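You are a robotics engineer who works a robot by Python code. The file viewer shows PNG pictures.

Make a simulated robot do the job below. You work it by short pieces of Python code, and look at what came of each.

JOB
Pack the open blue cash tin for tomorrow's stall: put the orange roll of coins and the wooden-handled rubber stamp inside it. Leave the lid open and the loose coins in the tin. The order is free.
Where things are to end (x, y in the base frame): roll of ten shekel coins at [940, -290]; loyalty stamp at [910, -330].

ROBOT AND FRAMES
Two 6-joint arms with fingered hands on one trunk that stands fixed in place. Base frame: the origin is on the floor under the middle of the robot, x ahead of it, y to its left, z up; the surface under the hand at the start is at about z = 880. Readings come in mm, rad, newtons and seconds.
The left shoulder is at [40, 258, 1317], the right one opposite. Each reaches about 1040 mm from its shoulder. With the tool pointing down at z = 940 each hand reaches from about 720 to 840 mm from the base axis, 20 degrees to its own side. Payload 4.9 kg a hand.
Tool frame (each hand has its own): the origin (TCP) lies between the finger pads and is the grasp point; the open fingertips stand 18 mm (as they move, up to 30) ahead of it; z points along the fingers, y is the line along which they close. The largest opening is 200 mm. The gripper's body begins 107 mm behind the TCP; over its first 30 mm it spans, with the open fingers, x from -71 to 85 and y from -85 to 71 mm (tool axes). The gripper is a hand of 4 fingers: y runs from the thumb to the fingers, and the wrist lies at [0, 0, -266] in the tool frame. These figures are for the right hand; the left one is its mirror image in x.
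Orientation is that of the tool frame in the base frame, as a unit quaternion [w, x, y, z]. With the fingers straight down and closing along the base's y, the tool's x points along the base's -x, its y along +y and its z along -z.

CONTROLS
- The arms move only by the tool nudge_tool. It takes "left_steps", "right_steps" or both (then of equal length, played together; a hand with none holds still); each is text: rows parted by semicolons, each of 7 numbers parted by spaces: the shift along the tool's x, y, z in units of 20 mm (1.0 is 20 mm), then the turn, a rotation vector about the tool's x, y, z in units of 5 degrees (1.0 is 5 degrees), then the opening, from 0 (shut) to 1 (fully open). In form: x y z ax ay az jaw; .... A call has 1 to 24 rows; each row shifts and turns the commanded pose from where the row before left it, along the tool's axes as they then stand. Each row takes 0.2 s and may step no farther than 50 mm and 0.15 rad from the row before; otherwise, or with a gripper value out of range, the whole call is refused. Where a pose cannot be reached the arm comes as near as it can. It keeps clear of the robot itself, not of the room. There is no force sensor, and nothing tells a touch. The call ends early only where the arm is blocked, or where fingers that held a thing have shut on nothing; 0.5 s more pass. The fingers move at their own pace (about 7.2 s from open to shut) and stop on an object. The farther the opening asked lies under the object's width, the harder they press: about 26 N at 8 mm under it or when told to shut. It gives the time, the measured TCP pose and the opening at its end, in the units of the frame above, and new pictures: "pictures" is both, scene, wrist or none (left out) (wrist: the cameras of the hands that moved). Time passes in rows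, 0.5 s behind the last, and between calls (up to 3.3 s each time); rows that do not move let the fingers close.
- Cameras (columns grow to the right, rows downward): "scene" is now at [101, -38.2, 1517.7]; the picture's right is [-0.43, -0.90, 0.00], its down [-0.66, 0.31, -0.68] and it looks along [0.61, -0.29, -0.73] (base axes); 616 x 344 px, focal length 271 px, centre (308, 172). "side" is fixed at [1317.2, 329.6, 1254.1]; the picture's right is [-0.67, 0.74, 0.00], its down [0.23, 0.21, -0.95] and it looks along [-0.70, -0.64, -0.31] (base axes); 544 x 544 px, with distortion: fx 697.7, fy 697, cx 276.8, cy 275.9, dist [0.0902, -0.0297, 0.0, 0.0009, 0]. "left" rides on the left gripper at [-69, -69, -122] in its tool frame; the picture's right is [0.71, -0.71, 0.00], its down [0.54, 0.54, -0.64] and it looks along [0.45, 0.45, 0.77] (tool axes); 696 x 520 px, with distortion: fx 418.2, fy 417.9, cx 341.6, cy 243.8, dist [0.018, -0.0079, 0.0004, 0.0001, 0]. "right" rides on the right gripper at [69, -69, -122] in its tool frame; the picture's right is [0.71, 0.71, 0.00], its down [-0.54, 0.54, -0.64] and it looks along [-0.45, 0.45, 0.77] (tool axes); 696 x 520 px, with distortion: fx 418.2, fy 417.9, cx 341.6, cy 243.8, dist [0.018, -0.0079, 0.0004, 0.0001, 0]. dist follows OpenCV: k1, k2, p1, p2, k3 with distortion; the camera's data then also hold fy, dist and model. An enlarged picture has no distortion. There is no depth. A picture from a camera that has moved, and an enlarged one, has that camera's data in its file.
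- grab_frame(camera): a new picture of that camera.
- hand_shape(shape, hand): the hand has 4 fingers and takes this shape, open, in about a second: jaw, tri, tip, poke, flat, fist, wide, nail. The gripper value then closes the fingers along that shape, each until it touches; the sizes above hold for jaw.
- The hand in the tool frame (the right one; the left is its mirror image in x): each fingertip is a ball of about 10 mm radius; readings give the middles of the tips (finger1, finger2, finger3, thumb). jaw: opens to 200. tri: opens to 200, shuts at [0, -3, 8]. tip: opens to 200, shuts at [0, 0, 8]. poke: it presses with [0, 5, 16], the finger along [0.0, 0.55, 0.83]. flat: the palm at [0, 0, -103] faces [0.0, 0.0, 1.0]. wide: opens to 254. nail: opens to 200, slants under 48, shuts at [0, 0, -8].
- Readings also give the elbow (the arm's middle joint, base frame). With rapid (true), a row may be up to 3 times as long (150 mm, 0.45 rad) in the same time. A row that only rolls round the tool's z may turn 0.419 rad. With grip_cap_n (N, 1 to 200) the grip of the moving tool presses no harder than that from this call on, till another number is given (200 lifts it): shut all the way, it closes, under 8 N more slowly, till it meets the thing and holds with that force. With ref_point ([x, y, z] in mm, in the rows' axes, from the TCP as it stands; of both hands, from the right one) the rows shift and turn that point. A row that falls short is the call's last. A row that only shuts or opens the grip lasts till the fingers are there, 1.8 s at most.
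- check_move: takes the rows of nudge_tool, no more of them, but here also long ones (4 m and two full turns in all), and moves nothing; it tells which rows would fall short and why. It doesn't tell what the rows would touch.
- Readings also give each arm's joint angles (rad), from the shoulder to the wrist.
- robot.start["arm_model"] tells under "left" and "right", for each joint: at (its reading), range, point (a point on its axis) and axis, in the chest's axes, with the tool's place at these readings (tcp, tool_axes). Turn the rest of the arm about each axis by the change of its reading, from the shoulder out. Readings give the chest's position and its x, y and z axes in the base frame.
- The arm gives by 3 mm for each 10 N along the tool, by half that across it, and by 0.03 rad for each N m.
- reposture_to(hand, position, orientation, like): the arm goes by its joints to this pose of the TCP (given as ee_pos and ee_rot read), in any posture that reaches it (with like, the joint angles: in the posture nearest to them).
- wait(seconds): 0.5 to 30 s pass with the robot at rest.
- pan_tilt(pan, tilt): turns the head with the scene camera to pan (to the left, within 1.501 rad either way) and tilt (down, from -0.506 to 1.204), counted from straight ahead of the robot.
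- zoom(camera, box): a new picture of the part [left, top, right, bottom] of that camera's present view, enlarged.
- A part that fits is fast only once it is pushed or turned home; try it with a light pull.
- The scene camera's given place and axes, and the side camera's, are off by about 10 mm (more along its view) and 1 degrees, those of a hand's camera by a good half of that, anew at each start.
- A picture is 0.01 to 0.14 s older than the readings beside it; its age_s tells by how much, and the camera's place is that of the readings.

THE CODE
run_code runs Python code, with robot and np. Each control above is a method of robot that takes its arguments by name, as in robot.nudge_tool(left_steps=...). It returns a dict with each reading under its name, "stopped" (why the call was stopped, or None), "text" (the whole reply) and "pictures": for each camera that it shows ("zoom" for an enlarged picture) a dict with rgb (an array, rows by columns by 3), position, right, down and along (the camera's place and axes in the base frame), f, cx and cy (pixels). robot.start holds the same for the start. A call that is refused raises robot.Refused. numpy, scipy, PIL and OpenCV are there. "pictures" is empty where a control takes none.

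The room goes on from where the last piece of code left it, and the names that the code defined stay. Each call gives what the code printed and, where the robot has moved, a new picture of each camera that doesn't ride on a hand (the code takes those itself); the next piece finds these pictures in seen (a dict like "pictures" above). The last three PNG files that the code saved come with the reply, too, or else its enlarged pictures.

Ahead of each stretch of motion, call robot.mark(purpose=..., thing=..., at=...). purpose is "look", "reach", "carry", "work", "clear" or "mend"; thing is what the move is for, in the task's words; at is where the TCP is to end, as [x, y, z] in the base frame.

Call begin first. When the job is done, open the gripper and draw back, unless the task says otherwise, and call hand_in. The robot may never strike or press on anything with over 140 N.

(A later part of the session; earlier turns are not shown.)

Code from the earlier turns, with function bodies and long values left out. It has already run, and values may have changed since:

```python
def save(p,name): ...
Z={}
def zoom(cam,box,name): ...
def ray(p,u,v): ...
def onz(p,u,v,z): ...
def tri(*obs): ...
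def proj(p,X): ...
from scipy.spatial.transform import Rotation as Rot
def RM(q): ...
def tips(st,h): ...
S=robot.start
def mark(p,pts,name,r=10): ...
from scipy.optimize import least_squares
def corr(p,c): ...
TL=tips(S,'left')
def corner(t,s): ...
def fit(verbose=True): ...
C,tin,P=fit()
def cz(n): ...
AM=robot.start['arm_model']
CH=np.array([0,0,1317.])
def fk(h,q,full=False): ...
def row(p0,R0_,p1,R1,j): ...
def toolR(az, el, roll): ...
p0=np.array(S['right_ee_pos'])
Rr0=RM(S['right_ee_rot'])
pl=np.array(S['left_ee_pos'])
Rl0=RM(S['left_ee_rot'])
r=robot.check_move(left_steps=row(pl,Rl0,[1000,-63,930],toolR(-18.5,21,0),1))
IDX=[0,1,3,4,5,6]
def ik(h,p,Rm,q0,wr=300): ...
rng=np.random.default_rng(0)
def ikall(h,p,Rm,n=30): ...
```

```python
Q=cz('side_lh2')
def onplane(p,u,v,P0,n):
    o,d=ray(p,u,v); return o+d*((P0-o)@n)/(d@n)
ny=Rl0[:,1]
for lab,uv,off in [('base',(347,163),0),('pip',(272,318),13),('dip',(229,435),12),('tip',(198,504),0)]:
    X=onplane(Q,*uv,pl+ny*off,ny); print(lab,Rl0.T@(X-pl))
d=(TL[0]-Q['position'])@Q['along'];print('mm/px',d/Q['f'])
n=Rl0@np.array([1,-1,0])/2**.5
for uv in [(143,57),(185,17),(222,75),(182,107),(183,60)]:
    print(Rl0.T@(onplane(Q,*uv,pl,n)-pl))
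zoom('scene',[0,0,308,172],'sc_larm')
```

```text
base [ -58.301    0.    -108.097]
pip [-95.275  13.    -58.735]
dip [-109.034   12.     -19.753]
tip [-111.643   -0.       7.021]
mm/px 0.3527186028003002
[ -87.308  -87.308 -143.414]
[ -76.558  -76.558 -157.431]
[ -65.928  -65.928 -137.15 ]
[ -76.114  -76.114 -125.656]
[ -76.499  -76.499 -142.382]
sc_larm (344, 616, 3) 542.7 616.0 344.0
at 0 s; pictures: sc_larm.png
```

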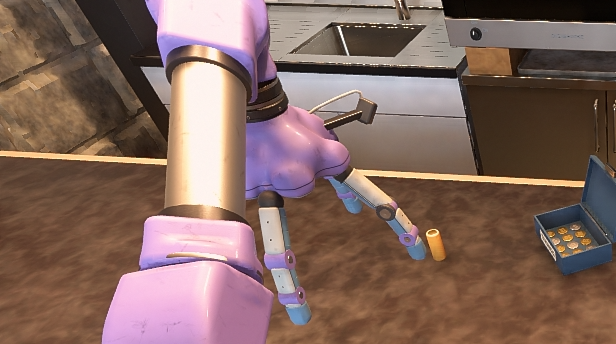

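```python
TZ=881.5
def finger(r):
    # planar joints for tip radius r, joints interpolated between open and shut
    ao=np.radians([37,19.4,5.5]); as_=np.radians([-7.0,-35,-37]); Ls=np.array([61.6,41.4,27])
    def pts(s):
        a=ao+(as_-ao)*s; return np.vstack([[57,-108],np.array([57,-108])+np.cumsum(np.c_[Ls*np.sin(a),Ls*np.cos(a)],0)])
    ss=np.linspace(-.05,1.05,40); rr=[pts(s)[-1,0] for s in ss]
    return pts(np.interp(-r,-np.array(rr),ss))
print(finger(110),finger(31),finger(10))
from functools import lru_cache
@lru_cache(None)
def handsph(w,h='right'):
    F=finger(w/2+10); out=[]
    for d in [(1,0),(0,1),(-1,0),(0,-1)]:
        for i in range(3):
            for s in np.linspace(0,1,6):
                r,z=F[i]+(F[i+1]-F[i])*s; out.append([r*d[0],r*d[1],z,[15,14,11][i]])
        out.append([50*d[0],50*d[1],-128,27])
    for a in np.arange(8)*np.pi/4: out.append([42*np.cos(a),42*np.sin(a),-130,28])
    out+= [[0,0,-150,45],[0,0,-200,42],[0,0,-266,62],[77,-77,-142,25],[55,-55,-150,18]]
    out=np.array(out)
    if h=='left': out[:,0]*=-1
    return out
def world(p,Rm,w,h='right'):
    s=handsph(round(w),h); return np.c_[s[:,:3]@Rm.T+p,s[:,3]]
def armsph(h,q):
    pts=fk(h,q,True)[2]; return np.array([[*(pts[a]+(pts[b]-pts[a])*s),50] for a,b in [(3,4),(4,5)] for s in np.linspace(0,1,8)])
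LEFT=np.vstack([world(pl,Rl0,200,'left'),armsph('left',S['left_joint angles'])])
def dbox(X,c,Rm,hs):
    q=np.abs((X-c)@Rm)-hs; return np.linalg.norm(np.maximum(q,0),axis=1)+np.minimum(q.max(1),0)
def dcyl(X,c,r,z0,z1):
    q=np.c_[np.linalg.norm(X[:,:2]-c[:2],axis=1)-r,np.abs(X[:,2]-(z0+z1)/2)-(z1-z0)/2]; return np.linalg.norm(np.maximum(q,0),axis=1)+np.minimum(q.max(1),0)
OB={'roll':np.array([1005,-64.5,TZ]),'stamp':np.array([480,-639,TZ])}
def clear(Sp,skip=()):
    X=Sp[:,:3];r=Sp[:,3];Rt=Rot.from_euler('z',tin[2],degrees=True).as_matrix();c=np.array([tin[0],tin[1],903]);o={}
    o['table']=(X[:,2]-TZ-r).min()
    o['tin']=min((dbox(X,c+Rt@np.array(a),Rt,np.array(b))-r).min() for a,b in [((73.5,0,0),(1,49.6,20.5)),((-73.5,0,0),(1,49.6,20.5)),((0,48.6,0),(74.5,1,20.5)),((0,-48.6,0),(74.5,1,20.5))])
    Rl=Rt@Rot.from_euler('x',15,degrees=True).as_matrix(); cl=c+Rt@np.array([0,-69,68.5])
    o['lid']=min((dbox(X,cl,Rl,np.array([74.5,5.5,50]))-r).min(),(dbox(X,cl+Rl@np.array([0,0,57]),Rl,np.array([25,6,8]))-r).min())
    o['paper']=(dcyl(X,np.array([604,-648]),30,TZ,928)-r).min()
    o['roll']=(dcyl(X,OB['roll'],12.3,OB['roll'][2],OB['roll'][2]+58)-r).min()
    o['stamp']=(dcyl(X,OB['stamp'],16,OB['stamp'][2],OB['stamp'][2]+77)-r).min()
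    o['left']=(np.linalg.norm(X[:,None]-LEFT[None,:,:3],axis=2)-r[:,None]-LEFT[None,:,3]).min()
    return {k:round(float(v)) for k,v in o.items() if k not in skip}
q0=np.array(S['right_joint angles'])
for p,Rm in [([800,-170,1030],toolR(11,32,135)),([840,-150,1020],toolR(11,30,135))]:
    for q in ikall('right',p,Rm):
        print(p,q)
        for s in np.linspace(0,1,11):
            qq=q0+(q-q0)*s; pp,RR=fk('right',qq); print('   ',pp.round(),RR[:,2].round(2),clear(np.vstack([world(pp,RR,200),armsph('right',qq)])))
```

```text
[[  57.    -108.   ]
 [  93.908  -58.681]
 [ 107.499  -19.576]
 [ 110.001    7.308]] [[  57.    -108.   ]
 [  59.808  -46.464]
 [  43.555   -8.388]
 [  30.998   15.515]] [[  57.    -108.   ]
 [  49.74   -46.829]
 [  26.164  -12.798]
 [   9.999    8.828]]
[800, -170, 1030] [ 0.422 -0.126  0.     1.694  0.433 -1.321  0.957]
    [ 502. -571. 1158.] [ 0.  0. -1.] {'table': 258, 'tin': 389, 'lid': 335, 'paper': 212, 'roll': 627, 'stamp': 182, 'left': 450}
    [ 560. -527. 1135.] [ 0.29  0.3  -0.91] {'table': 196, 'tin': 343, 'lid': 270, 'paper': 155, 'roll': 575, 'stamp': 125, 'left': 395}
    [ 621. -489. 1148.] [ 0.56  0.5  -0.66] {'table': 180, 'tin': 329, 'lid': 242, 'paper': 142, 'roll': 549, 'stamp': 165, 'left': 366}
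    [ 675. -474. 1181.] [ 0.77  0.55 -0.33] {'table': 197, 'tin': 279, 'lid': 214, 'paper': 180, 'roll': 530, 'stamp': 164, 'left': 363}
    [ 717. -485. 1212.] [ 0.9   0.43 -0.02] {'table': 205, 'tin': 261, 'lid': 181, 'paper': 188, 'roll': 492, 'stamp': 182, 'left': 343}
    [ 747. -509. 1218.] [0.96 0.2  0.18] {'table': 189, 'tin': 254, 'lid': 167, 'paper': 197, 'roll': 479, 'stamp': 159, 'left': 349}
    [ 770. -524. 1190.] [ 0.98 -0.05  0.2 ] {'table': 129, 'tin': 223, 'lid': 139, 'paper': 188, 'roll': 465, 'stamp': 146, 'left': 356}
    [ 791. -504. 1136.] [ 0.97 -0.22  0.06] {'table': 84, 'tin': 154, 'lid': 81, 'paper': 182, 'roll': 424, 'stamp': 167, 'left': 321}
    [ 807. -436. 1075.] [ 0.96 -0.24 -0.16] {'table': 57, 'tin': 62, 'lid': 33, 'paper': 182, 'roll': 346, 'stamp': 222, 'left': 240}
    [ 814. -319. 1034.] [ 0.92 -0.1  -0.38] {'table': 50, 'tin': 53, 'lid': 59, 'paper': 255, 'roll': 249, 'stamp': 298, 'left': 139}
    [ 800. -170. 1030.] [ 0.83  0.16 -0.53] {'table': 61, 'tin': 69, 'lid': 126, 'paper': 378, 'roll': 212, 'stamp': 383, 'left': 43}
[800, -170, 1030] [ 0.422 -0.127  0.     1.694  2.833  1.321 -2.926]
    [ 502. -571. 1158.] [ 0.  0. -1.] {'table': 258, 'tin': 389, 'lid': 335, 'paper': 212, 'roll': 627, 'stamp': 182, 'left': 450}
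    [ 505. -449. 1164.] [ 0.08  0.59 -0.8 ] {'table': 200, 'tin': 339, 'lid': 274, 'paper': 195, 'roll': 571, 'stamp': 152, 'left': 374}
    [ 517. -372. 1247.] [ 0.17  0.94 -0.29] {'table': 258, 'tin': 361, 'lid': 309, 'paper': 282, 'roll': 573, 'stamp': 226, 'left': 351}
    [ 527. -376. 1358.] [0.21 0.92 0.33] {'table': 301, 'tin': 423, 'lid': 347, 'paper': 295, 'roll': 583, 'stamp': 248, 'left': 349}
    [ 530. -458. 1434.] [0.2  0.53 0.82] {'table': 261, 'tin': 432, 'lid': 361, 'paper': 244, 'roll': 642, 'stamp': 196, 'left': 423}
    [ 539. -576. 1432.] [ 0.18 -0.05  0.98] {'table': 189, 'tin': 420, 'lid': 354, 'paper': 205, 'roll': 652, 'stamp': 159, 'left': 467}
    [ 568. -669. 1343.] [ 0.22 -0.6   0.77] {'table': 129, 'tin': 369, 'lid': 313, 'paper': 188, 'roll': 621, 'stamp': 146, 'left': 449}
    [ 625. -681. 1200.] [ 0.35 -0.89  0.3 ] {'table': 84, 'tin': 297, 'lid': 222, 'paper': 170, 'roll': 560, 'stamp': 160, 'left': 382}
    [ 700. -586. 1064.] [ 0.56 -0.81 -0.21] {'table': 57, 'tin': 184, 'lid': 132, 'paper': 72, 'roll': 436, 'stamp': 113, 'left': 306}
    [ 769. -399.  995.] [ 0.75 -0.4  -0.53] {'table': 20, 'tin': 83, 'lid': 49, 'paper': 163, 'roll': 307, 'stamp': 243, 'left': 185}
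    [ 800. -170. 1030.] [ 0.83  0.16 -0.53] {'table': 61, 'tin': 69, 'lid': 126, 'paper': 378, 'roll': 212, 'stamp': 383, 'left': 43}
[840, -150, 1020] [ 0.49  -0.153  0.     1.536  0.361 -1.167  0.905]
    [ 502. -571. 1158.] [ 0.  0. -1.] {'table': 258, 'tin': 389, 'lid': 335, 'paper': 212, 'roll': 627, 'stamp': 182, 'left': 450}
    [ 561. -534. 1139.] [ 0.29  0.29 -0.91] {'table': 200, 'tin': 351, 'lid': 276, 'paper': 158, 'roll': 580, 'stamp': 129, 'left': 402}
    [ 623. -505. 1152.] [ 0.56  0.49 -0.67] {'table': 184, 'tin': 340, 'lid': 253, 'paper': 142, 'roll': 559, 'stamp': 164, 'left': 381}
    [ 678. -496. 1183.] [ 0.77  0.54 -0.34] {'table': 199, 'tin': 293, 'lid': 228, 'paper': 174, 'roll': 542, 'stamp': 160, 'left': 382}
    [ 722. -510. 1209.] [ 0.9   0.42 -0.03] {'table': 203, 'tin': 274, 'lid': 195, 'paper': 175, 'roll': 503, 'stamp': 170, 'left': 367}
    [ 755. -533. 1211.] [0.96 0.2  0.17] {'table': 187, 'tin': 264, 'lid': 180, 'paper': 177, 'roll': 487, 'stamp': 148, 'left': 373}
    [ 783. -544. 1180.] [ 0.98 -0.04  0.2 ] {'table': 128, 'tin': 229, 'lid': 150, 'paper': 165, 'roll': 468, 'stamp': 127, 'left': 378}
    [ 810. -519. 1124.] [ 0.97 -0.21  0.08] {'table': 86, 'tin': 153, 'lid': 88, 'paper': 168, 'roll': 421, 'stamp': 149, 'left': 337}
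    [ 835. -442. 1063.] [ 0.96 -0.23 -0.14] {'table': 63, 'tin': 42, 'lid': 7, 'paper': 187, 'roll': 334, 'stamp': 213, 'left': 250}
    [ 849. -314. 1022.] [ 0.93 -0.09 -0.35] {'table': 42, 'tin': 16, 'lid': 23, 'paper': 273, 'roll': 223, 'stamp': 299, 'left': 136}
    [ 840. -150. 1020.] [ 0.85  0.17 -0.5 ] {'table': 56, 'tin': 38, 'lid': 126, 'paper': 409, 'roll': 179, 'stamp': 393, 'left': 8}
at 0 s; pictures: none, as the robot has not moved
```

```python
sc=corr(S['pictures']['scene'],C['scene'])
print('counter edge',onz(sc,140,203,880),onz(sc,600,243,880))
def merge(cs): return {k:min(c[k] for c in cs) for k in cs[0]}
for p,el,az in [([760,-200,1060],35,11),([740,-200,1050],35,11),([760,-210,1080],40,8),([780,-200,1080],40,8),([740,-190,1030],35,10)]:
    Rm=toolR(az,el,135); q,e=ik('right',np.array(p,float),Rm,[.42,-.12,0,1.69,.43,-1.3,.95])
    cs=[];dev=0
    for s in np.linspace(0,1,41):
        qq=q0+(q-q0)*s; pp,RR=fk('right',qq); cs.append(clear(np.vstack([world(pp,RR,200),armsph('right',qq)[6:]])))
        u=(p-p0)/np.linalg.norm(p-p0); dev=max(dev,np.linalg.norm(np.cross(pp-p0,u)))
    print(p,el,q,round(e,2),merge(cs),dev)
```

```text
counter edge [749.705 230.198 880.   ] [ 100.757 -877.74   880.   ]
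[760, -200, 1060] 35 [ 0.404 -0.056  0.     1.849  0.571 -1.556  1.074] 0.0 {'table': 88, 'tin': 94, 'lid': 59, 'paper': 143, 'roll': 259, 'stamp': 127, 'left': 80} 207.92290774738487
[740, -200, 1050] 35 [ 0.344 -0.061  0.     1.908  0.569 -1.557  1.069] 0.0 {'table': 79, 'tin': 103, 'lid': 72, 'paper': 139, 'roll': 267, 'stamp': 123, 'left': 72} 197.88966931971783
[760, -210, 1080] 40 [ 0.491 -0.065  0.     1.829  0.586 -1.75   1.205] 0.0 {'table': 105, 'tin': 104, 'lid': 57, 'paper': 150, 'roll': 266, 'stamp': 134, 'left': 87} 230.23413823899642
[780, -200, 1080] 40 [ 0.533 -0.089  0.     1.756  0.544 -1.709  1.184] 0.0 {'table': 107, 'tin': 91, 'lid': 42, 'paper': 152, 'roll': 251, 'stamp': 136, 'left': 67} 236.7284365040042
[740, -190, 1030] 35 [ 0.312 -0.109  0.     1.891  0.492 -1.494  1.036] 0.0 {'table': 58, 'tin': 93, 'lid': 72, 'paper': 133, 'roll': 252, 'stamp': 120, 'left': 64} 190.0364343544246
at 0 s; pictures: none, as the robot has not moved
```

```python
def quat(Rm):
    x,y,z,w=Rot.from_matrix(Rm).as_quat(); return [float(w),float(x),float(y),float(z)]
pA=np.array([740,-200,1045.]);RA=toolR(11,34,135)
qA,e=ik('right',pA,RA,[.42,-.12,0,1.69,.43,-1.3,.95]); print(qA,e)
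robot.mark(purpose='reach',thing='orange roll of coins',at=pA.tolist())
st=robot.reposture_to(hand='right',position=pA.tolist(),orientation=quat(RA),like=qA.tolist())
print(st['text'])
```

```text
[ 0.325 -0.059  0.     1.91   0.558 -1.513  1.048] 5.964041746833005e-13
Traceback (most recent call last):
  File "code15", line 7, in <module>
    st=robot.reposture_to(hand='right',position=pA.tolist(),orientation=quat(RA),like=qA.tolist())
Refused: it found no way there; nothing moved
at 0 s; pictures: scene, side
```

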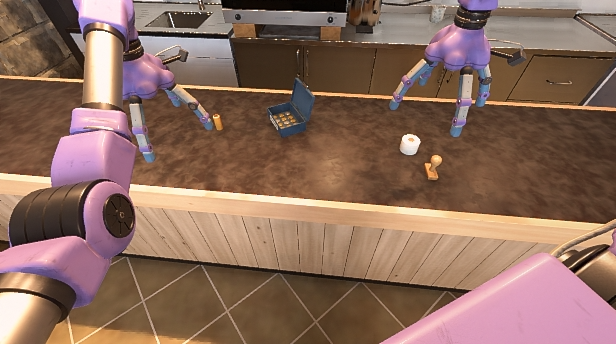

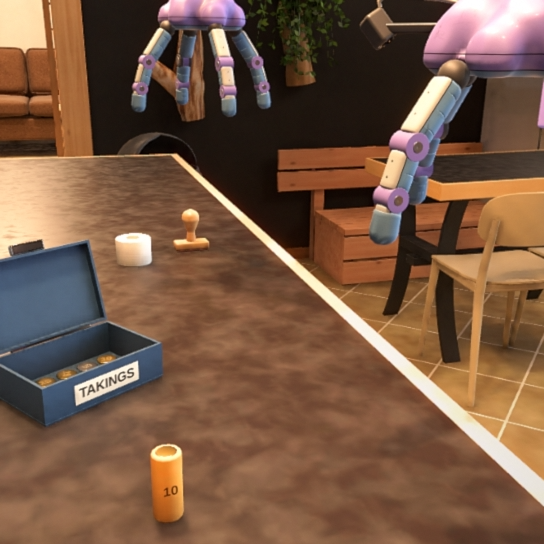

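```python
print(robot.check_move(right_steps=row(p0,Rr0,pA,RA,1))['text'])
def devs(q):
    pe,_=fk('right',q); ss=np.linspace(0,1,31); PP=np.array([fk('right',q0+(q-q0)*s)[0] for s in ss]); u=(pe-p0)/np.linalg.norm(pe-p0)
    return round(np.linalg.norm(np.cross(PP-p0,u),axis=1).max()),round(np.linalg.norm(PP-(p0+np.outer(ss,pe-p0)),axis=1).max()),round(min(pe[2],p0[2])-PP[:,2].min())
print(devs(qA))
for p,el,az in [([740,-200,1045],25,11),([720,-220,1040],25,11),([700,-240,1030],25,11),([700,-240,1030],30,11),([700,-240,1060],22,11),([680,-260,1030],22,15),([720,-220,1040],25,20),([720,-220,1040],25,0)]:
    Rm=toolR(az,el,135); q,e=ik('right',np.array(p,float),Rm,qA)
    cs=[]
    for s in np.linspace(0,1,41):
        qq=q0+(q-q0)*s; pp,RR=fk('right',qq); cs.append(clear(np.vstack([world(pp,RR,200),armsph('right',qq)[6:]])))
    print(p,el,az,q,round(e,2),merge(cs),devs(q))
```

```text
right hand would fall short: row 1 (row 1: joint 2 at its end (1 is at the shoulder); short by 143.0 mm and 0.611 rad; another posture of the arm reaches the last pose)
right fingertips at the last pose, as now bent (base frame): [[773.0, -114.0, 1104.0], [802.0, -266.0, 1104.0], [718.0, -282.0, 976.0], [688.0, -130.0, 976.0]]
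(193, 215, 2)
[740, -200, 1045] 25 11 [ 0.227 -0.046  0.     1.94   0.509 -1.236  0.925] 0.0 {'table': 60, 'tin': 103, 'lid': 76, 'paper': 131, 'roll': 279, 'stamp': 114, 'left': 71} (158, 173, 1)
[720, -220, 1040] 25 11 [ 0.173  0.033  0.     1.997  0.563 -1.232  0.959] 0.0 {'table': 60, 'tin': 119, 'lid': 90, 'paper': 132, 'roll': 297, 'stamp': 113, 'left': 88} (153, 162, 0)
[700, -240, 1030] 25 11 [ 0.109  0.126  0.     2.043  0.61  -1.198  0.993] 0.0 {'table': 57, 'tin': 134, 'lid': 105, 'paper': 133, 'roll': 313, 'stamp': 112, 'left': 105} (149, 153, 0)
[700, -240, 1030] 30 11 [ 0.163  0.116  0.     2.035  0.648 -1.363  1.057] 0.0 {'table': 65, 'tin': 132, 'lid': 101, 'paper': 135, 'roll': 307, 'stamp': 116, 'left': 105} (168, 175, 0)
[700, -240, 1060] 22 11 [ 0.119  0.14   0.     2.079  0.615 -1.187  1.007] 0.0 {'table': 64, 'tin': 145, 'lid': 108, 'paper': 135, 'roll': 333, 'stamp': 113, 'left': 104} (143, 144, 0)
[680, -260, 1030] 22 15 [ 0.027  0.32   0.     2.077  0.751 -1.044  0.968] 0.0 {'table': 62, 'tin': 154, 'lid': 124, 'paper': 138, 'roll': 344, 'stamp': 112, 'left': 126} (142, 142, 0)
[720, -220, 1040] 25 20 [ 0.194  0.176  0.     1.959  0.828 -1.227  0.862] 0.0 {'table': 68, 'tin': 122, 'lid': 93, 'paper': 141, 'roll': 305, 'stamp': 120, 'left': 83} (171, 185, 0)
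[720, -220, 1040] 25 0 [ 0.159 -0.162  0.     2.006  0.225 -1.206  1.037] 0.0 {'table': 50, 'tin': 113, 'lid': 86, 'paper': 117, 'roll': 286, 'stamp': 103, 'left': 91} (135, 139, 0)
at 0 s; pictures: scene, side
```

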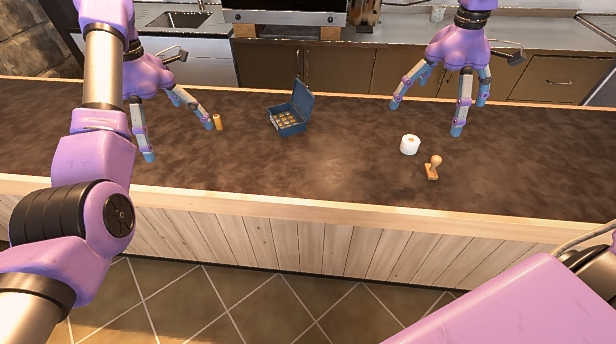

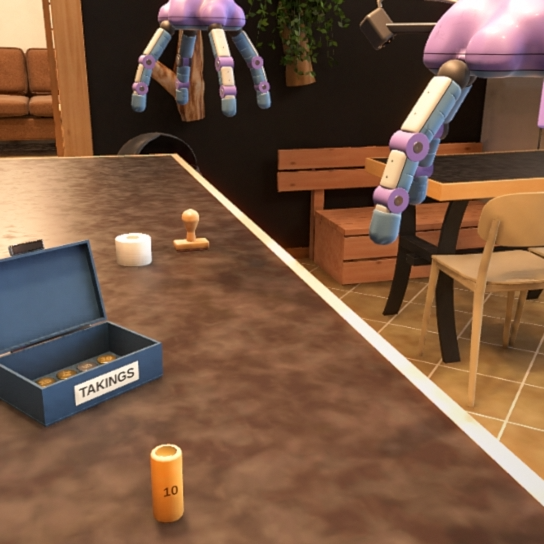

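```python
pA=np.array([735,-205,1050.]);RA=toolR(11,25,135)
qA,e=ik('right',pA,RA,qA); print(qA,e,devs(qA))
robot.mark(purpose='reach',thing='orange roll of coins',at=pA.tolist())
st=robot.reposture_to(hand='right',position=pA.tolist(),orientation=quat(RA),like=qA.tolist())
print(st['text'])
p=robot.grab_frame(camera='right')['pictures']['right']; Z['r_A']=p; save(p,'rA.png')
```

```text
[ 0.222 -0.028  0.     1.961  0.527 -1.255  0.942] 3.9601220395454437e-13 (158, 171, 0)
Traceback (most recent call last):
  File "code17", line 5, in <module>
    st=robot.reposture_to(hand='right',position=pA.tolist(),orientation=quat(RA),like=qA.tolist())
Refused: it found no way there; nothing moved
at 0 s; pictures: scene, side
```

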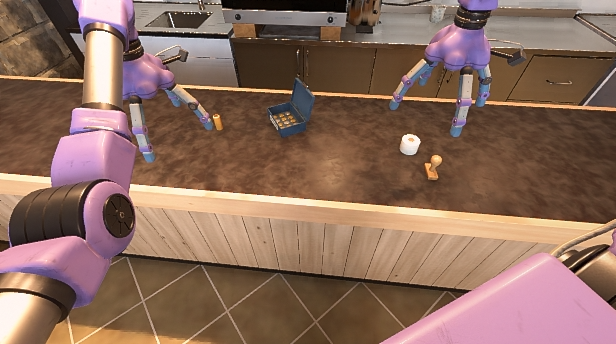

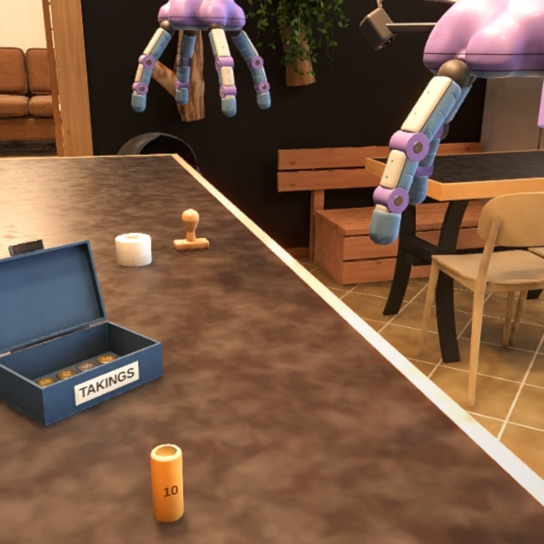

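```python
def rows_of(poses,pc,Rc):
    out=[]
    for p,Rm,j in poses:
        out.append(row(pc,Rc,p,Rm,j)); pc,Rc=np.array(p),Rm
    return '; '.join(out)
for n in [12,24]:
    poses=[(*fk('right',q0+(qA-q0)*s),1) for s in np.linspace(0,1,n+1)[1:]]
    print(robot.check_move(right_steps=rows_of(poses,p0,Rr0))['text'])
for p,el,az in [([740,-230,1100],22,8),([740,-260,1130],20,5),([720,-300,1150],20,0),([700,-350,1150],20,0),([720,-350,1150],20,-10),([700,-420,1150],25,-15),([700,-420,1150],35,-15)]:
    Rm=toolR(az,el,135); q,e=ik('right',np.array(p,float),Rm,qA)
    cs=[]
    for s in np.linspace(0,1,41):
        qq=q0+(q-q0)*s; pp,RR=fk('right',qq); cs.append(clear(np.vstack([world(pp,RR,200),armsph('right',qq)[6:]])))
    print(p,el,az,q,round(e,2),merge(cs),devs(q))
```

```text
right hand would fall short: row 4 (row 4: the arm can't take that pose from this posture; short by 49.0 mm and 0.314 rad; another posture of the arm reaches the last pose)
right fingertips at the last pose, as now bent (base frame): [[758.0, -121.0, 1116.0], [787.0, -273.0, 1116.0], [724.0, -285.0, 976.0], [693.0, -133.0, 976.0]]
every row is in reach
right fingertips at the last pose, as now bent (base frame): [[758.0, -121.0, 1116.0], [788.0, -273.0, 1116.0], [724.0, -285.0, 976.0], [694.0, -133.0, 976.0]]
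[740, -230, 1100] 22 8 [ 0.272  0.027  0.     2.004  0.524 -1.291  1.039] 0.0 {'table': 79, 'tin': 134, 'lid': 84, 'paper': 137, 'roll': 299, 'stamp': 118, 'left': 107} (157, 162, 0)
[740, -260, 1130] 20 5 [ 0.296  0.106  0.     2.034  0.527 -1.302  1.131] 0.0 {'table': 92, 'tin': 159, 'lid': 100, 'paper': 142, 'roll': 313, 'stamp': 122, 'left': 129} (155, 156, 0)
[720, -300, 1150] 20 0 [ 0.284  0.213  0.     2.107  0.526 -1.373  1.292] 0.0 {'table': 104, 'tin': 190, 'lid': 126, 'paper': 145, 'roll': 346, 'stamp': 124, 'left': 167} (152, 155, 18)
[700, -350, 1150] 20 0 [ 0.212  0.519  0.     2.143  0.661 -1.285  1.452] 0.0 {'table': 128, 'tin': 210, 'lid': 148, 'paper': 154, 'roll': 386, 'stamp': 128, 'left': 220} (148, 162, 14)
[720, -350, 1150] 20 -10 [ 0.291  0.241  0.     2.093  0.381 -1.401  1.444] 0.0 {'table': 107, 'tin': 189, 'lid': 124, 'paper': 145, 'roll': 358, 'stamp': 125, 'left': 191} (150, 159, 18)
[700, -420, 1150] 25 -15 [ 0.293  0.516  0.     2.097  0.576 -1.538  1.689] 0.0 {'table': 141, 'tin': 207, 'lid': 143, 'paper': 157, 'roll': 413, 'stamp': 134, 'left': 249} (171, 191, 9)
[700, -420, 1150] 35 -15 [ 0.426  0.488  0.     2.033  0.791 -1.835  1.745] 0.0 {'table': 163, 'tin': 214, 'lid': 148, 'paper': 168, 'roll': 421, 'stamp': 144, 'left': 254} (220, 228, 2)
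at 0 s; pictures: scene, side
```

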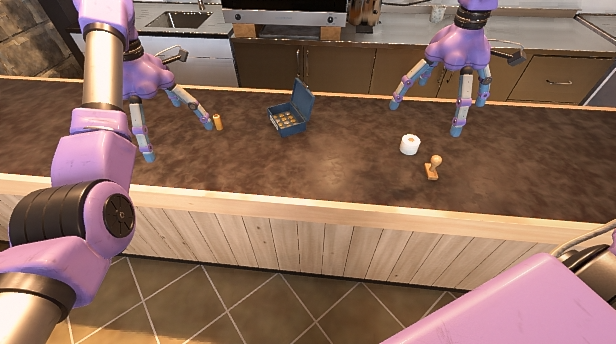

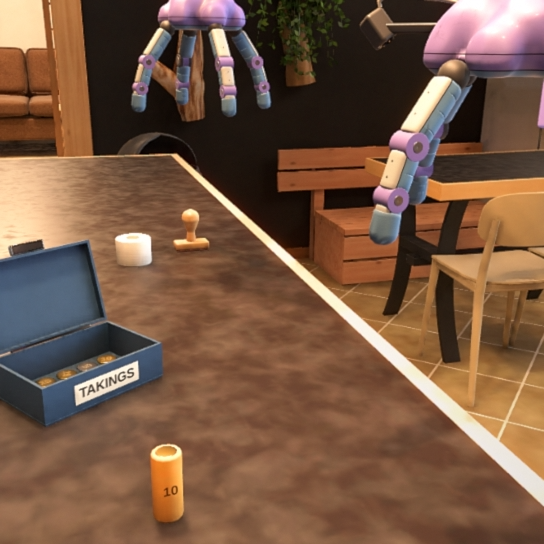

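```python
st=None
for p,el,az in [([740,-230,1100],22,8),([740,-260,1130],20,5),([720,-300,1150],20,0),([700,-350,1150],20,0),([700,-420,1150],25,-15)]:
    pA=np.array(p,float);RA=toolR(az,el,135); q,e=ik('right',pA,RA,qA)
    robot.mark(purpose='reach',thing='orange roll of coins',at=pA.tolist())
    try:
        st=robot.reposture_to(hand='right',position=pA.tolist(),orientation=quat(RA),like=q.tolist()); print(p,q); print(st['text']); break
    except robot.Refused as ex: print(p,ex)
if st:
    p=robot.grab_frame(camera='right')['pictures']['right']; Z['r_A']=p; save(p,'rA.png')
```

```text
[740, -230, 1100] it found no way there; nothing moved
[740, -260, 1130] it found no way there; nothing moved
[720, -300, 1150] it found no way there; nothing moved
[700, -350, 1150] it found no way there; nothing moved
[700, -420, 1150] it found no way there; nothing moved
at 0 s; pictures: scene, side
```

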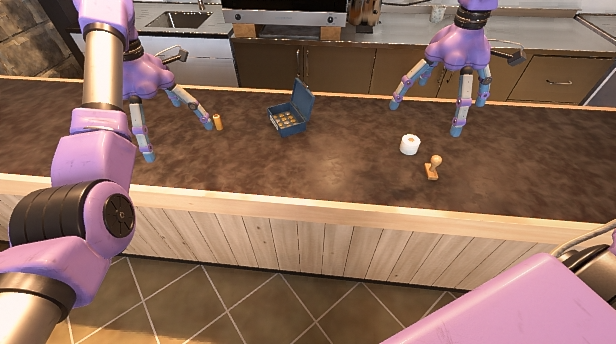

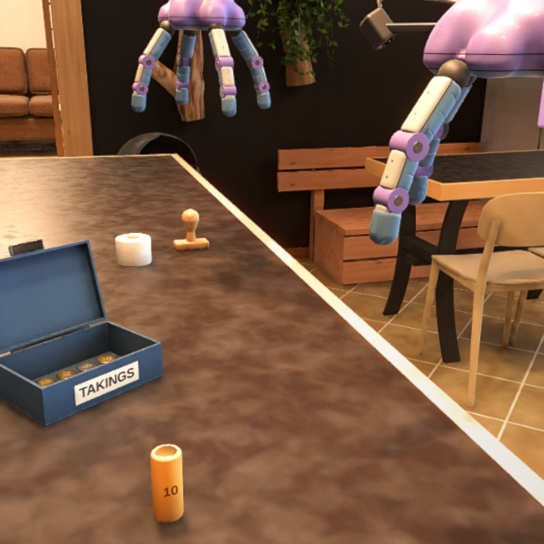

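```python
import time
pA=np.array([740,-230,1100.]);RA=toolR(8,22,135); qA,e=ik('right',pA,RA,qA)
print(ikall('right',pA,RA))
st=None
for s,use in [(1,False),(.8,True),(.7,True),(.62,True),(.45,True),(.36,True)]:
    q=q0+(qA-q0)*s; pp,RR=fk('right',q)
    robot.mark(purpose='reach',thing='orange roll of coins',at=pp.tolist())
    t=time.time()
    try:
        kw={'like':q.tolist()} if use else {}
        st=robot.reposture_to(hand='right',position=pp.tolist(),orientation=quat(RR),**kw); print(s,pp,q); print(st['text']); break
    except robot.Refused as ex: print(s,ex,time.time()-t)
if st:
    p=robot.grab_frame(camera='right')['pictures']['right']; Z['r_A']=p; save(p,'rA.png')
```

```text
[array([ 0.272,  0.027,  0.   ,  2.004,  0.524, -1.291,  1.039])]
1 it found no way there; nothing moved 0.15459966659545898
0.8 it found no way there; nothing moved 0.15249037742614746
0.7 it found no way there; nothing moved 0.15152335166931152
0.62 it found no way there; nothing moved 0.15095877647399902
0.45 [ 703.792 -420.912 1225.077] [ 0.015  1.181  0.     1.818 -0.59   0.289  1.327]
clock: 5.7
left_ee_pos: [756.8, 72.4, 1115.2]
left_ee_rot: [0.001, 0.188, 0.982, 0.001]
left_gripper_width: 200.0
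left_shape: jaw
left_fingertips: [[-110.5, -0.5, 8.2], [-0.2, 110.1, 7.7], [109.6, -0.5, 7.8], [-0.7, -110.1, 7.4]]
left_joint angles: [1.264, -0.272, 0.0, 0.744, 1.061, -2.705, 2.567]
left_elbow: [392.0, 157.7, 1240.4]
right_ee_pos: [703.3, -421.3, 1224.3]
right_ee_rot: [0.481, 0.252, 0.632, 0.552]
right_gripper_width: 199.8
right_shape: jaw
right_fingertips: [[109.2, 0.2, 7.8], [-0.3, 108.7, 7.7], [-108.8, -0.1, 7.8], [0.2, -109.7, 7.6]]
right_joint angles: [-0.522, 1.962, 0.0, 1.819, 1.292, 0.81, -0.291]
right_elbow: [136.5, -601.9, 1423.5]
chest position: [0.3, -0.0, 1317.2]
chest axes: [[1.0, 0.0, 0.0], [0.0, 1.0, 0.0], [0.0, 0.0, 1.0]]
head pan, tilt: [-0.442, 0.826]
at 6 s; pictures: scene, side, rA.png
```

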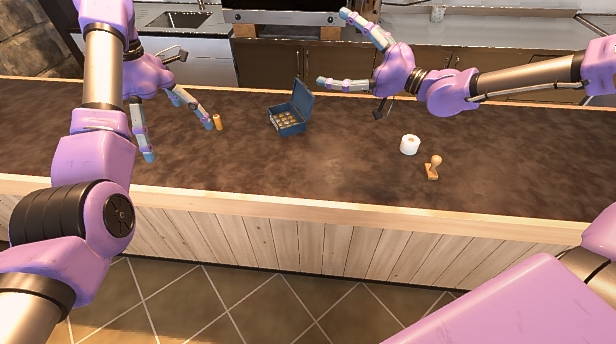

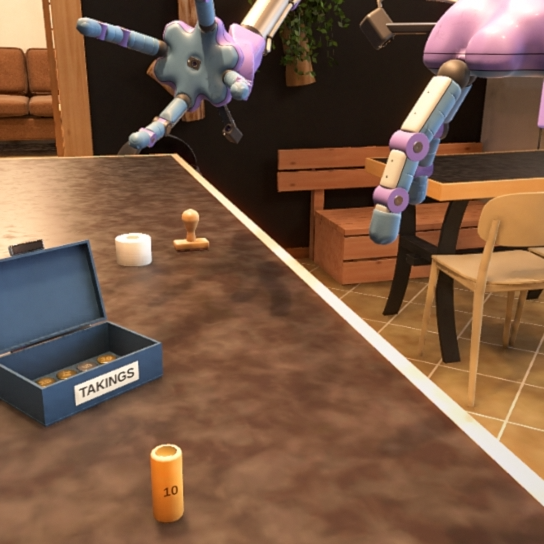

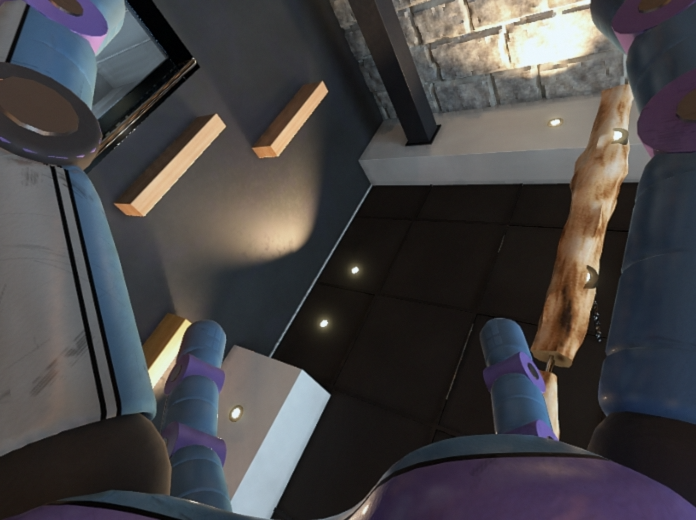

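```python
q1=np.array(st['right_joint angles'])
PTS=np.array([[0,0,0],[110,0,8],[0,110,8],[-110,0,8],[0,-110,8],[0,0,-266]])
def devs2(qa,qb):
    ss=np.linspace(0,1,31); W=np.array([(lambda p,R_:p+PTS@R_.T)(*fk('right',qa+(qb-qa)*s)) for s in ss])
    lin=W[0]+ss[:,None,None]*(W[-1]-W[0])
    el=np.array([fk('right',qa+(qb-qa)*s,True)[2][3] for s in ss])
    return np.linalg.norm(W-lin,axis=2).max(0).round(),round(min(W[0,0,2],W[-1,0,2])-W[:,0,2].min()),round(min(W[0,:,2].min(),W[-1,:,2].min())-W[:,:,2].min()),round(el[:,2].min())
print('accepted',devs2(q0,q1))
for s in [1,.8,.7,.62,.45]:
    q=q0+(qA-q0)*s
    for qq in ikall('right',*fk('right',q)): print(s,qq,devs2(q0,qq))
print('now to A',devs2(q1,qA))
```

```text
accepted (array([179., 148., 187., 233., 201.,  13.]), 15, 41, 1424)
1 [ 0.272  0.027  0.     2.004  0.524 -1.291  1.039] (array([162., 143., 196., 213., 184., 163.]), 0, 4, 966)
0.8 [ 0.179  0.446  0.     1.937  0.119 -0.716  1.143] (array([112., 112., 147., 163., 124., 115.]), 24, 0, 992)
0.7 [ 0.132  0.656  0.     1.903 -0.084 -0.429  1.196] (array([107., 115., 130., 145., 121.,  92.]), 31, 32, 1028)
0.7 [ 0.132  0.656  0.     1.902  2.841  0.429 -2.163] (array([261., 215., 298., 339., 286.,  92.]), 8, 0, 1028)
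0.7 [-0.825  2.486  0.     1.903 -0.048 -1.501 -2.691] (array([122., 227., 193., 234., 236.,  27.]), 38, 51, 1494)
0.62 [ 0.095  0.824  0.     1.875 -0.246 -0.199  1.238] (array([100., 110., 114., 129., 116.,  74.]), 32, 58, 1068)
0.62 [ 0.095  0.824  0.     1.875  2.796  0.199 -2.004] (array([237., 194., 265., 312., 267.,  74.]), 7, 18, 1068)
0.62 [-0.766  2.318  0.     1.875  1.95   1.416 -0.536] (array([278., 254., 280., 337., 311.,  22.]), 11, 28, 1477)
0.45 [-0.52   1.961  0.     1.818  1.287  0.806 -0.285] (array([179., 147., 187., 232., 200.,  13.]), 15, 41, 1424)
0.45 [ 0.015  1.181  0.     1.818 -0.59   0.289  1.327] (array([73., 80., 73., 88., 88., 41.]), 32, 62, 1176)
0.45 [-0.521  1.962  0.     1.816 -1.436 -0.808 -3.002] (array([119., 295., 271., 179., 191.,  13.]), 38, 75, 1424)
0.45 [ 0.015  1.181  0.     1.817  2.697 -0.289 -1.67 ] (array([207., 193., 219., 265., 242.,  41.]), 4, 14, 1176)
now to A (array([128., 119., 108., 140., 149., 126.]), 40, 66, 964)
at 6 s; pictures: none, as the robot has not moved
```

```python
cands=[]
for p,el,az in [([740,-205,1050],25,11),([760,-210,1070],32,11),([780,-230,1100],32,10),([820,-250,1130],30,10),([850,-260,1170],30,10),([880,-280,1220],25,10)]:
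    Rm=toolR(az,el,135); sols=ikall('right',p,Rm,40)
    for q in sols:
        cs=[]
        for s in np.linspace(0,1,31):
            qq=q1+(q-q1)*s; pp,RR=fk('right',qq); cs.append(clear(np.vstack([world(pp,RR,200),armsph('right',qq)[6:]])))
        print(p,el,q,merge(cs),devs2(q1,q))
    cands.append((p,Rm,sols))
```

```text
[740, -205, 1050] 25 [ 0.234 -0.027  0.     1.946  0.526 -1.25   0.94 ] {'table': 31, 'tin': 115, 'lid': 109, 'paper': 138, 'roll': 284, 'stamp': 130, 'left': 75} (array([145., 133., 128., 159., 164., 138.]), 29, 53, 958)
[760, -210, 1070] 32 [ 0.385 -0.018  0.     1.874  0.59  -1.497  1.059] {'table': 43, 'tin': 109, 'lid': 94, 'paper': 138, 'roll': 272, 'stamp': 138, 'left': 88} (array([162., 146., 147., 179., 180., 146.]), 39, 65, 975)
[780, -230, 1100] 32 [ 0.474  0.037  0.     1.826  0.639 -1.543  1.113] {'table': 68, 'tin': 113, 'lid': 78, 'paper': 146, 'roll': 280, 'stamp': 149, 'left': 105} (array([166., 149., 153., 184., 182., 146.]), 44, 69, 991)
[820, -250, 1130] 30 [ 0.585  0.091  0.     1.706  0.676 -1.486  1.091] {'table': 96, 'tin': 103, 'lid': 44, 'paper': 148, 'roll': 262, 'stamp': 155, 'left': 116} (array([184., 166., 176., 205., 197., 155.]), 46, 71, 1012)
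[850, -260, 1170] 30 [ 0.714  0.106  0.     1.598  0.705 -1.515  1.096] {'table': 124, 'tin': 109, 'lid': 50, 'paper': 155, 'roll': 264, 'stamp': 167, 'left': 122} (array([208., 190., 204., 230., 219., 168.]), 57, 82, 1035)
[880, -280, 1220] 25 [ 0.807  0.149  0.     1.512  0.727 -1.417  1.044] {'table': 158, 'tin': 140, 'lid': 47, 'paper': 176, 'roll': 281, 'stamp': 172, 'left': 131} (array([223., 204., 220., 246., 232., 174.]), 65, 66, 1055)
at 6 s; pictures: none, as the robot has not moved
```

```python
ok=False
for p,Rm,sols in cands[:3]:
    robot.mark(purpose='reach',thing='orange roll of coins',at=p)
    try:
        st=robot.reposture_to(hand='right',position=p,orientation=quat(Rm),like=sols[0].tolist()); print(p); print(st['text']); ok=True; break
    except robot.Refused as ex: print(p,ex)
```

```text
[740, -205, 1050] it found no way there; nothing moved
[760, -210, 1070] it found no way there; nothing moved
[780, -230, 1100] it found no way there; nothing moved
at 6 s; pictures: scene, side
```

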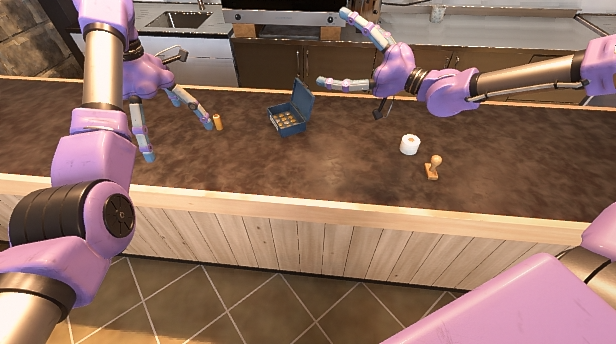

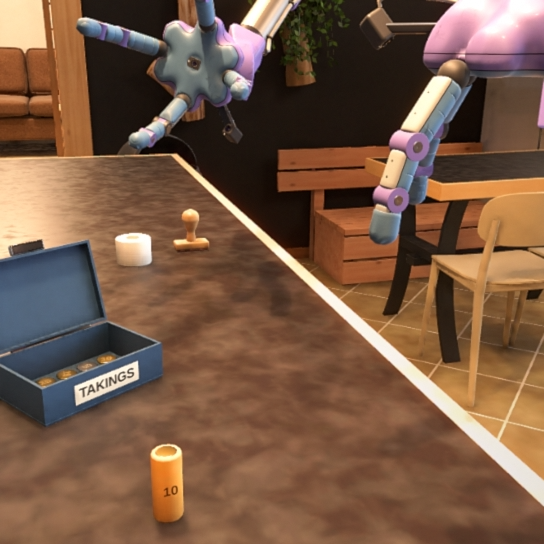

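```python
pc=np.array(st['right_ee_pos']);Rc=RM(st['right_ee_rot']); print(pc,fk('right',q1)[0])
pB=np.array([745,-215,1075.]);RB=toolR(10,25,135); qB,e=ik('right',pB,RB,qA); print(qB)
test=(np.array([960,-110,1000.]),toolR(11,25,135),1); print(ikall('right',test[0],test[1]))
def steps(poses,pc,Rc):
    a=[];b=[]
    for p,Rm,j in poses:
        a.append(np.linalg.norm(p-pc)); b.append(Rot.from_matrix(Rc.T@Rm).magnitude()); pc,Rc=p,Rm
    return round(max(a),1),round(max(b),3)
for n in [14,16,18,19,20,21,22,23]:
    out=[]
    for off in [(0,0,0),(-1.5,-1.5,0),(1.5,1.5,0),(-3,-3,0)]:
        poses=[(*fk('right',q1+(qB-q1)*s),1) for s in np.linspace(0,1,n+1)[1:]]
        poses=[(p+off,R_,j) for p,R_,j in poses]
        out.append(robot.check_move(right_steps=rows_of(poses+[test],pc,Rc))['text'].split('\n')[0][:130])
    print(n,steps(poses,pc,Rc)); [print('   ',o) for o in out]
```

```text
[ 703.3 -421.3 1224.3] [ 703.674 -420.618 1224.791]
[ 0.28  -0.005  0.     1.957  0.541 -1.314  0.999]
[array([ 0.802, -0.16 ,  0.   ,  0.915,  0.218, -0.691,  0.798])]
14 (np.float64(40.9), 0.1)
    every row is in reach
    right hand would fall short: row 3 (row 3: the arm can't take that pose from this posture; short by 18.0 mm and 0.052 rad; another
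    right hand would fall short: row 10, 11, 12, 13, 14, 15 (row 10: joint 2 at its end (1 is at the shoulder); short by 6.0 mm and 0.
    right hand would fall short: row 2, 3 (row 2: the arm can't take that pose from this posture; short by 7.0 mm and 0.017 rad; anoth
16 (np.float64(35.9), 0.088)
    every row is in reach
    right hand would fall short: row 3 (row 3: the arm can't take that pose from this posture; short by 12.0 mm and 0.035 rad; another
    right hand would fall short: row 12, 13, 14, 15, 16, 17 (row 12: joint 2 at its end (1 is at the shoulder); short by 23.0 mm and 0
    right hand would fall short: row 3 (row 3: the arm can't take that pose from this posture; short by 24.0 mm and 0.07 rad; another 
18 (np.float64(32.0), 0.078)
    every row is in reach
    right hand would fall short: row 3 (row 3: the arm can't take that pose from this posture; short by 4.0 mm and 0.017 rad; another 
    right hand would fall short: row 13, 14, 15, 16, 17, 18, 19 (row 13: joint 2 at its end (1 is at the shoulder); short by 10.0 mm a
    right hand would fall short: row 3, 4 (row 3: the arm can't take that pose from this posture; short by 16.0 mm and 0.052 rad; anot
19 (np.float64(30.4), 0.074)
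    every row is in reach
    every row is in reach
    right hand would fall short: row 14, 15, 16, 17, 18, 19, 20 (row 14: joint 2 at its end (1 is at the shoulder); short by 16.0 mm a
    right hand would fall short: row 3, 4 (row 3: the arm can't take that pose from this posture; short by 11.0 mm and 0.035 rad; anot
20 (np.float64(28.9), 0.07)
    every row is in reach
    right hand would fall short: row 4 (row 4: the arm can't take that pose from this posture; short by 9.0 mm and 0.035 rad; another 
    right hand would fall short: row 15, 16, 17, 18, 19, 20, 21 (row 15: joint 2 at its end (1 is at the shoulder); short by 21.0 mm a
    right hand would fall short: row 4 (row 4: the arm can't take that pose from this posture; short by 17.0 mm and 0.052 rad; another
21 (np.float64(27.5), 0.067)
    every row is in reach
    every row is in reach
    right hand would fall short: row 15, 16, 17, 18, 19, 20, 21, 22 (row 15: joint 2 at its end (1 is at the shoulder); short by 5.0 m
    right hand would fall short: row 3, 4, 16, 17, 18, 19, 20, 21, 22 (row 3: the arm can't take that pose from this posture; short by
22 (np.float64(26.3), 0.064)
    every row is in reach
    every row is in reach
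    right hand would fall short: row 16, 17, 18, 19, 20, 21, 22, 23 (row 16: joint 2 at its end (1 is at the shoulder); short by 11.0 
    right hand would fall short: row 3, 4, 9 (row 3: the arm can't take that pose from this posture; short by 4.0 mm and 0.017 rad; an
23 (np.float64(25.2), 0.061)
    every row is in reach
    every row is in reach
    right hand would fall short: row 17, 18, 19, 20, 21, 22, 23, 24 (row 17: joint 2 at its end (1 is at the shoulder); short by 15.0 
    right hand would fall short: row 4, 10 (row 4: the arm can't take that pose from this posture; short by 16.0 mm and 0.052 rad; ano
at 6 s; pictures: scene, side
```

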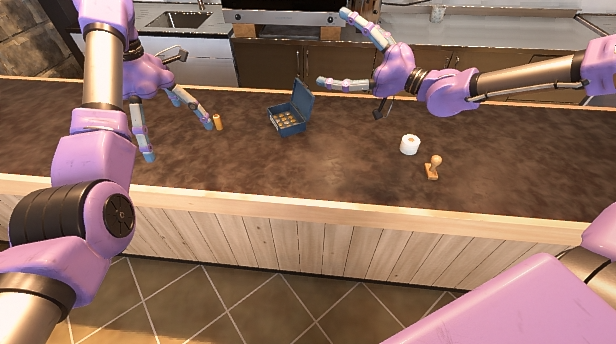

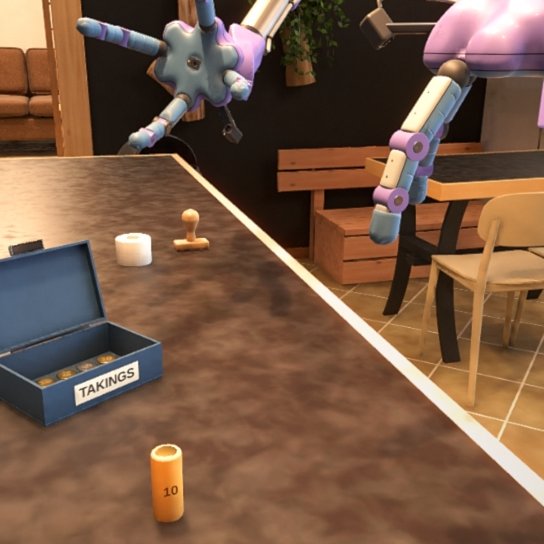

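```python
def cur(): return np.array(st['right_ee_pos']),RM(st['right_ee_rot'])
def show():
    print('stopped',st['stopped'],'| t',st['clock'],'| pos',st['right_ee_pos'],'| w',st['right_gripper_width'],'\n tips',st['right_fingertips'],'\n q',st['right_joint angles'])
    ex=[l for l in st['text'].split('\n') if not l.startswith(('left_','right_','chest','head','clock'))]
    if ex: print(ex)
n=22
poses=[(*fk('right',q1+(qB-q1)*s),0.42) for s in np.linspace(0,1,n+1)[1:]]
poses=[(p+(-.6,-.6,0),R_,j) for p,R_,j in poses]
print(merge([clear(world(p,R_,200)) for p,R_,j in poses]))
chk=robot.check_move(right_steps=rows_of(poses+[test],pc,Rc))['text']; print(chk.split('\n')[0])
assert chk.startswith('every')
robot.mark(purpose='reach',thing='orange roll of coins',at=pB.tolist())
st=robot.nudge_tool(right_steps=rows_of(poses[:6],pc,Rc)); show()
q2=np.array(st['right_joint angles']); print('planned',q1+(qB-q1)*6/22)
if q2[1]<1.55 and not st['stopped']:
    rest=[(*fk('right',q2+(qB-q2)*s),0.42) for s in np.linspace(0,1,16)[1:]]
    chk=robot.check_move(right_steps=rows_of(rest+[test],*cur()))['text']; print(chk.split('\n')[0])
    cl=merge([clear(world(p,R_,200)) for p,R_,j in rest]); print(cl)
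    if chk.startswith('every') and min(cl.values())>50:
        st=robot.nudge_tool(right_steps=rows_of(rest,*cur()),pictures='wrist'); show()
        p=st['pictures']['right']; Z['r_B']=p; save(p,'rB.png')
```

```text
{'table': 49, 'tin': 121, 'lid': 104, 'paper': 148, 'roll': 293, 'stamp': 138, 'left': 88}
every row is in reach
stopped None | t 7.2 | pos [684.9, -459.8, 1160.4] | w 118.6 
 tips [[64.4, -0.3, 7.9], [0.2, 63.7, 7.7], [-64.9, 0.1, 7.6], [0.3, -73.8, 8.3]] 
 q [-0.367, 1.581, 0.0, 1.848, 1.187, 0.386, -0.059]
["right hand out of reach, approached as far as the arm can: row 5 (row 5: the arm can't take that pose from this posture; short by 9.0 mm and 0.035 rad)", "right joints allow a turn about the tool's z of: [3.142, -3.142]"]
planned [-0.303  1.426  0.     1.857  1.087  0.231  0.061]
at 7 s; pictures: scene, side
```

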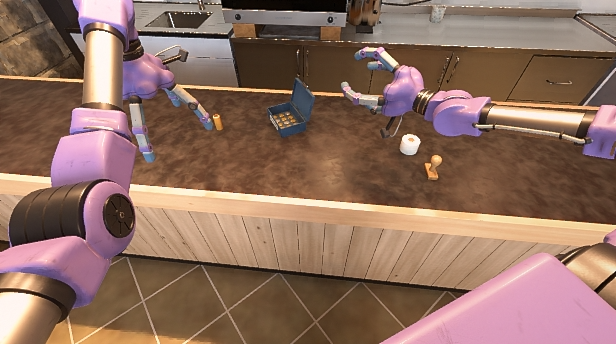

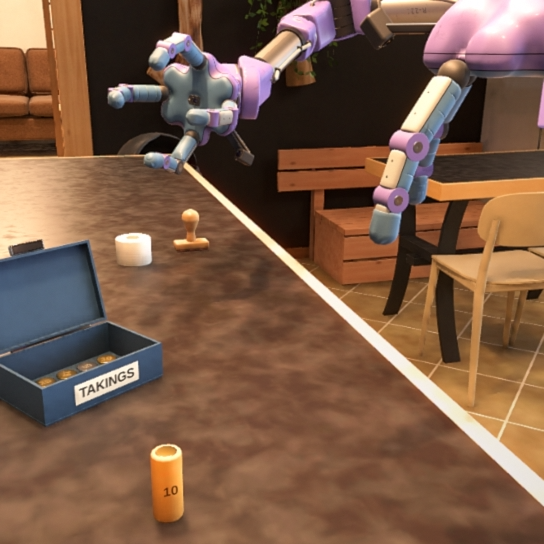

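```python
pc,Rc=cur(); print(pc,fk('right',q2)[0], poses[4][0])
for n in [12,14,16,17,18,20,22]:
    out=[]
    for off in [(0,0,0),(-.7,-.7,0),(.7,.7,0),(0,0,-1.5),(0,0,1.5)]:
        rest=[(*fk('right',q2+(qB-q2)*s),0.42) for s in np.linspace(0,1,n+1)[1:]]
        rest=[(p+off,R_,j) for p,R_,j in rest]
        out.append(robot.check_move(right_steps=rows_of(rest+[test],pc,Rc))['text'].split('\n')[0][:150])
    print(n,steps(rest,pc,Rc)); [print('   ',o) for o in out]
print(robot.check_move(right_steps='0 0 0 0 0 0 0.42')['text']); print(tips(st,'right'))
g=robot.grab_frame(camera='right'); print(g['text'])
```

```text
[ 684.9 -459.8 1160.4] [ 685.986 -460.642 1160.332] [ 683.051 -461.124 1151.065]
12 (np.float64(37.9), 0.093)
    right hand would fall short: row 8, 9, 10, 11, 12, 13 (row 8: joint 2 at its end (1 is at the shoulder); short by 14.0 mm and 0.035 rad; another postu
    every row is in reach
    right hand would fall short: row 8, 9, 10, 11, 12, 13 (row 8: joint 2 at its end (1 is at the shoulder); short by 15.0 mm and 0.052 rad; another postu
    right hand would fall short: row 8, 9, 10, 11, 12, 13 (row 8: joint 2 at its end (1 is at the shoulder); short by 15.0 mm and 0.052 rad; another postu
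    every row is in reach
14 (np.float64(32.6), 0.08)
    right hand would fall short: row 9, 10, 11, 12, 13, 14, 15 (row 9: joint 2 at its end (1 is at the shoulder); short by 5.0 mm and 0.017 rad; another p
    every row is in reach
    right hand would fall short: row 9, 10, 11, 12, 13, 14, 15 (row 9: joint 2 at its end (1 is at the shoulder); short by 6.0 mm and 0.017 rad; another p
    right hand would fall short: row 9, 10, 11, 12, 13, 14, 15 (row 9: joint 2 at its end (1 is at the shoulder); short by 6.0 mm and 0.017 rad; another p
    right hand would fall short: row 9, 10, 11, 12, 13, 14, 15 (row 9: joint 2 at its end (1 is at the shoulder); short by 5.0 mm and 0.017 rad; another p
16 (np.float64(28.6), 0.07)
    right hand would fall short: row 11, 12, 13, 14, 15, 16, 17 (row 11: joint 2 at its end (1 is at the shoulder); short by 23.0 mm and 0.07 rad; another
    right hand would fall short: row 11, 12, 13, 14, 15, 16, 17 (row 11: joint 2 at its end (1 is at the shoulder); short by 23.0 mm and 0.07 rad; another
    right hand would fall short: row 11, 12, 13, 14, 15, 16, 17 (row 11: joint 2 at its end (1 is at the shoulder); short by 24.0 mm and 0.07 rad; another
    right hand would fall short: row 11, 12, 13, 14, 15, 16, 17 (row 11: joint 2 at its end (1 is at the shoulder); short by 24.0 mm and 0.07 rad; another
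    right hand would fall short: row 11, 12, 13, 14, 15, 16, 17 (row 11: joint 2 at its end (1 is at the shoulder); short by 23.0 mm and 0.07 rad; another
17 (np.float64(27.0), 0.066)
    right hand would fall short: row 11, 12, 13, 14, 15, 16, 17, 18 (row 11: joint 2 at its end (1 is at the shoulder); short by 9.0 mm and 0.017 rad; ano
    every row is in reach
    right hand would fall short: row 11, 12, 13, 14, 15, 16, 17, 18 (row 11: joint 2 at its end (1 is at the shoulder); short by 9.0 mm and 0.017 rad; ano
    right hand would fall short: row 11, 12, 13, 14, 15, 16, 17, 18 (row 11: joint 2 at its end (1 is at the shoulder); short by 9.0 mm and 0.017 rad; ano
    right hand would fall short: row 11, 12, 13, 14, 15, 16, 17, 18 (row 11: joint 2 at its end (1 is at the shoulder); short by 8.0 mm and 0.017 rad; ano
18 (np.float64(25.5), 0.062)
    every row is in reach
    right hand would fall short: row 12, 13, 14, 15, 16, 17, 18, 19 (row 12: joint 2 at its end (1 is at the shoulder); short by 14.0 mm and 0.035 rad; an
    every row is in reach
    right hand would fall short: row 12, 13, 14, 15, 16, 17, 18, 19 (row 12: joint 2 at its end (1 is at the shoulder); short by 15.0 mm and 0.052 rad; an
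    every row is in reach
20 (np.float64(23.0), 0.056)
    right hand would fall short: row 13, 14, 15, 16, 17, 18, 19, 20, 21 (row 13: joint 2 at its end (1 is at the shoulder); short by 9.0 mm and 0.017 rad;
    every row is in reach
    right hand would fall short: row 13, 14, 15, 16, 17, 18, 19, 20, 21 (row 13: joint 2 at its end (1 is at the shoulder); short by 10.0 mm and 0.035 rad
    every row is in reach
    right hand would fall short: row 13, 14, 15, 16, 17, 18, 19, 20, 21 (row 13: joint 2 at its end (1 is at the shoulder); short by 9.0 mm and 0.017 rad;
22 (np.float64(21.0), 0.051)
    right hand would fall short: row 15, 16, 17, 18, 19, 20, 21, 22, 23 (row 15: joint 2 at its end (1 is at the shoulder); short by 18.0 mm and 0.052 rad
    right hand would fall short: row 15, 16, 17, 18, 19, 20, 21, 22, 23 (row 15: joint 2 at its end (1 is at the shoulder); short by 17.0 mm and 0.052 rad
    right hand would fall short: row 14, 15, 16, 17, 18, 19, 20, 21, 22, 23 (row 14: joint 2 at its end (1 is at the shoulder); short by 4.0 mm and 0.017 
    right hand would fall short: row 14, 15, 16, 17, 18, 19, 20, 21, 22, 23 (row 14: joint 2 at its end (1 is at the shoulder); short by 3.0 mm and 0.0 ra
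    every row is in reach
every row is in reach
right fingertips at the last pose, as now bent (base frame): [[676.0, -407.0, 1151.0], [693.0, -449.0, 1211.0], [713.0, -505.0, 1167.0], [696.0, -464.0, 1104.0]]
[[ 669.741 -397.436 1150.869]
 [ 690.476 -447.969 1223.217]
 [ 714.751 -517.227 1169.392]
 [ 694.377 -466.983 1087.092]]
taken
at 8 s; pictures: scene, side
```

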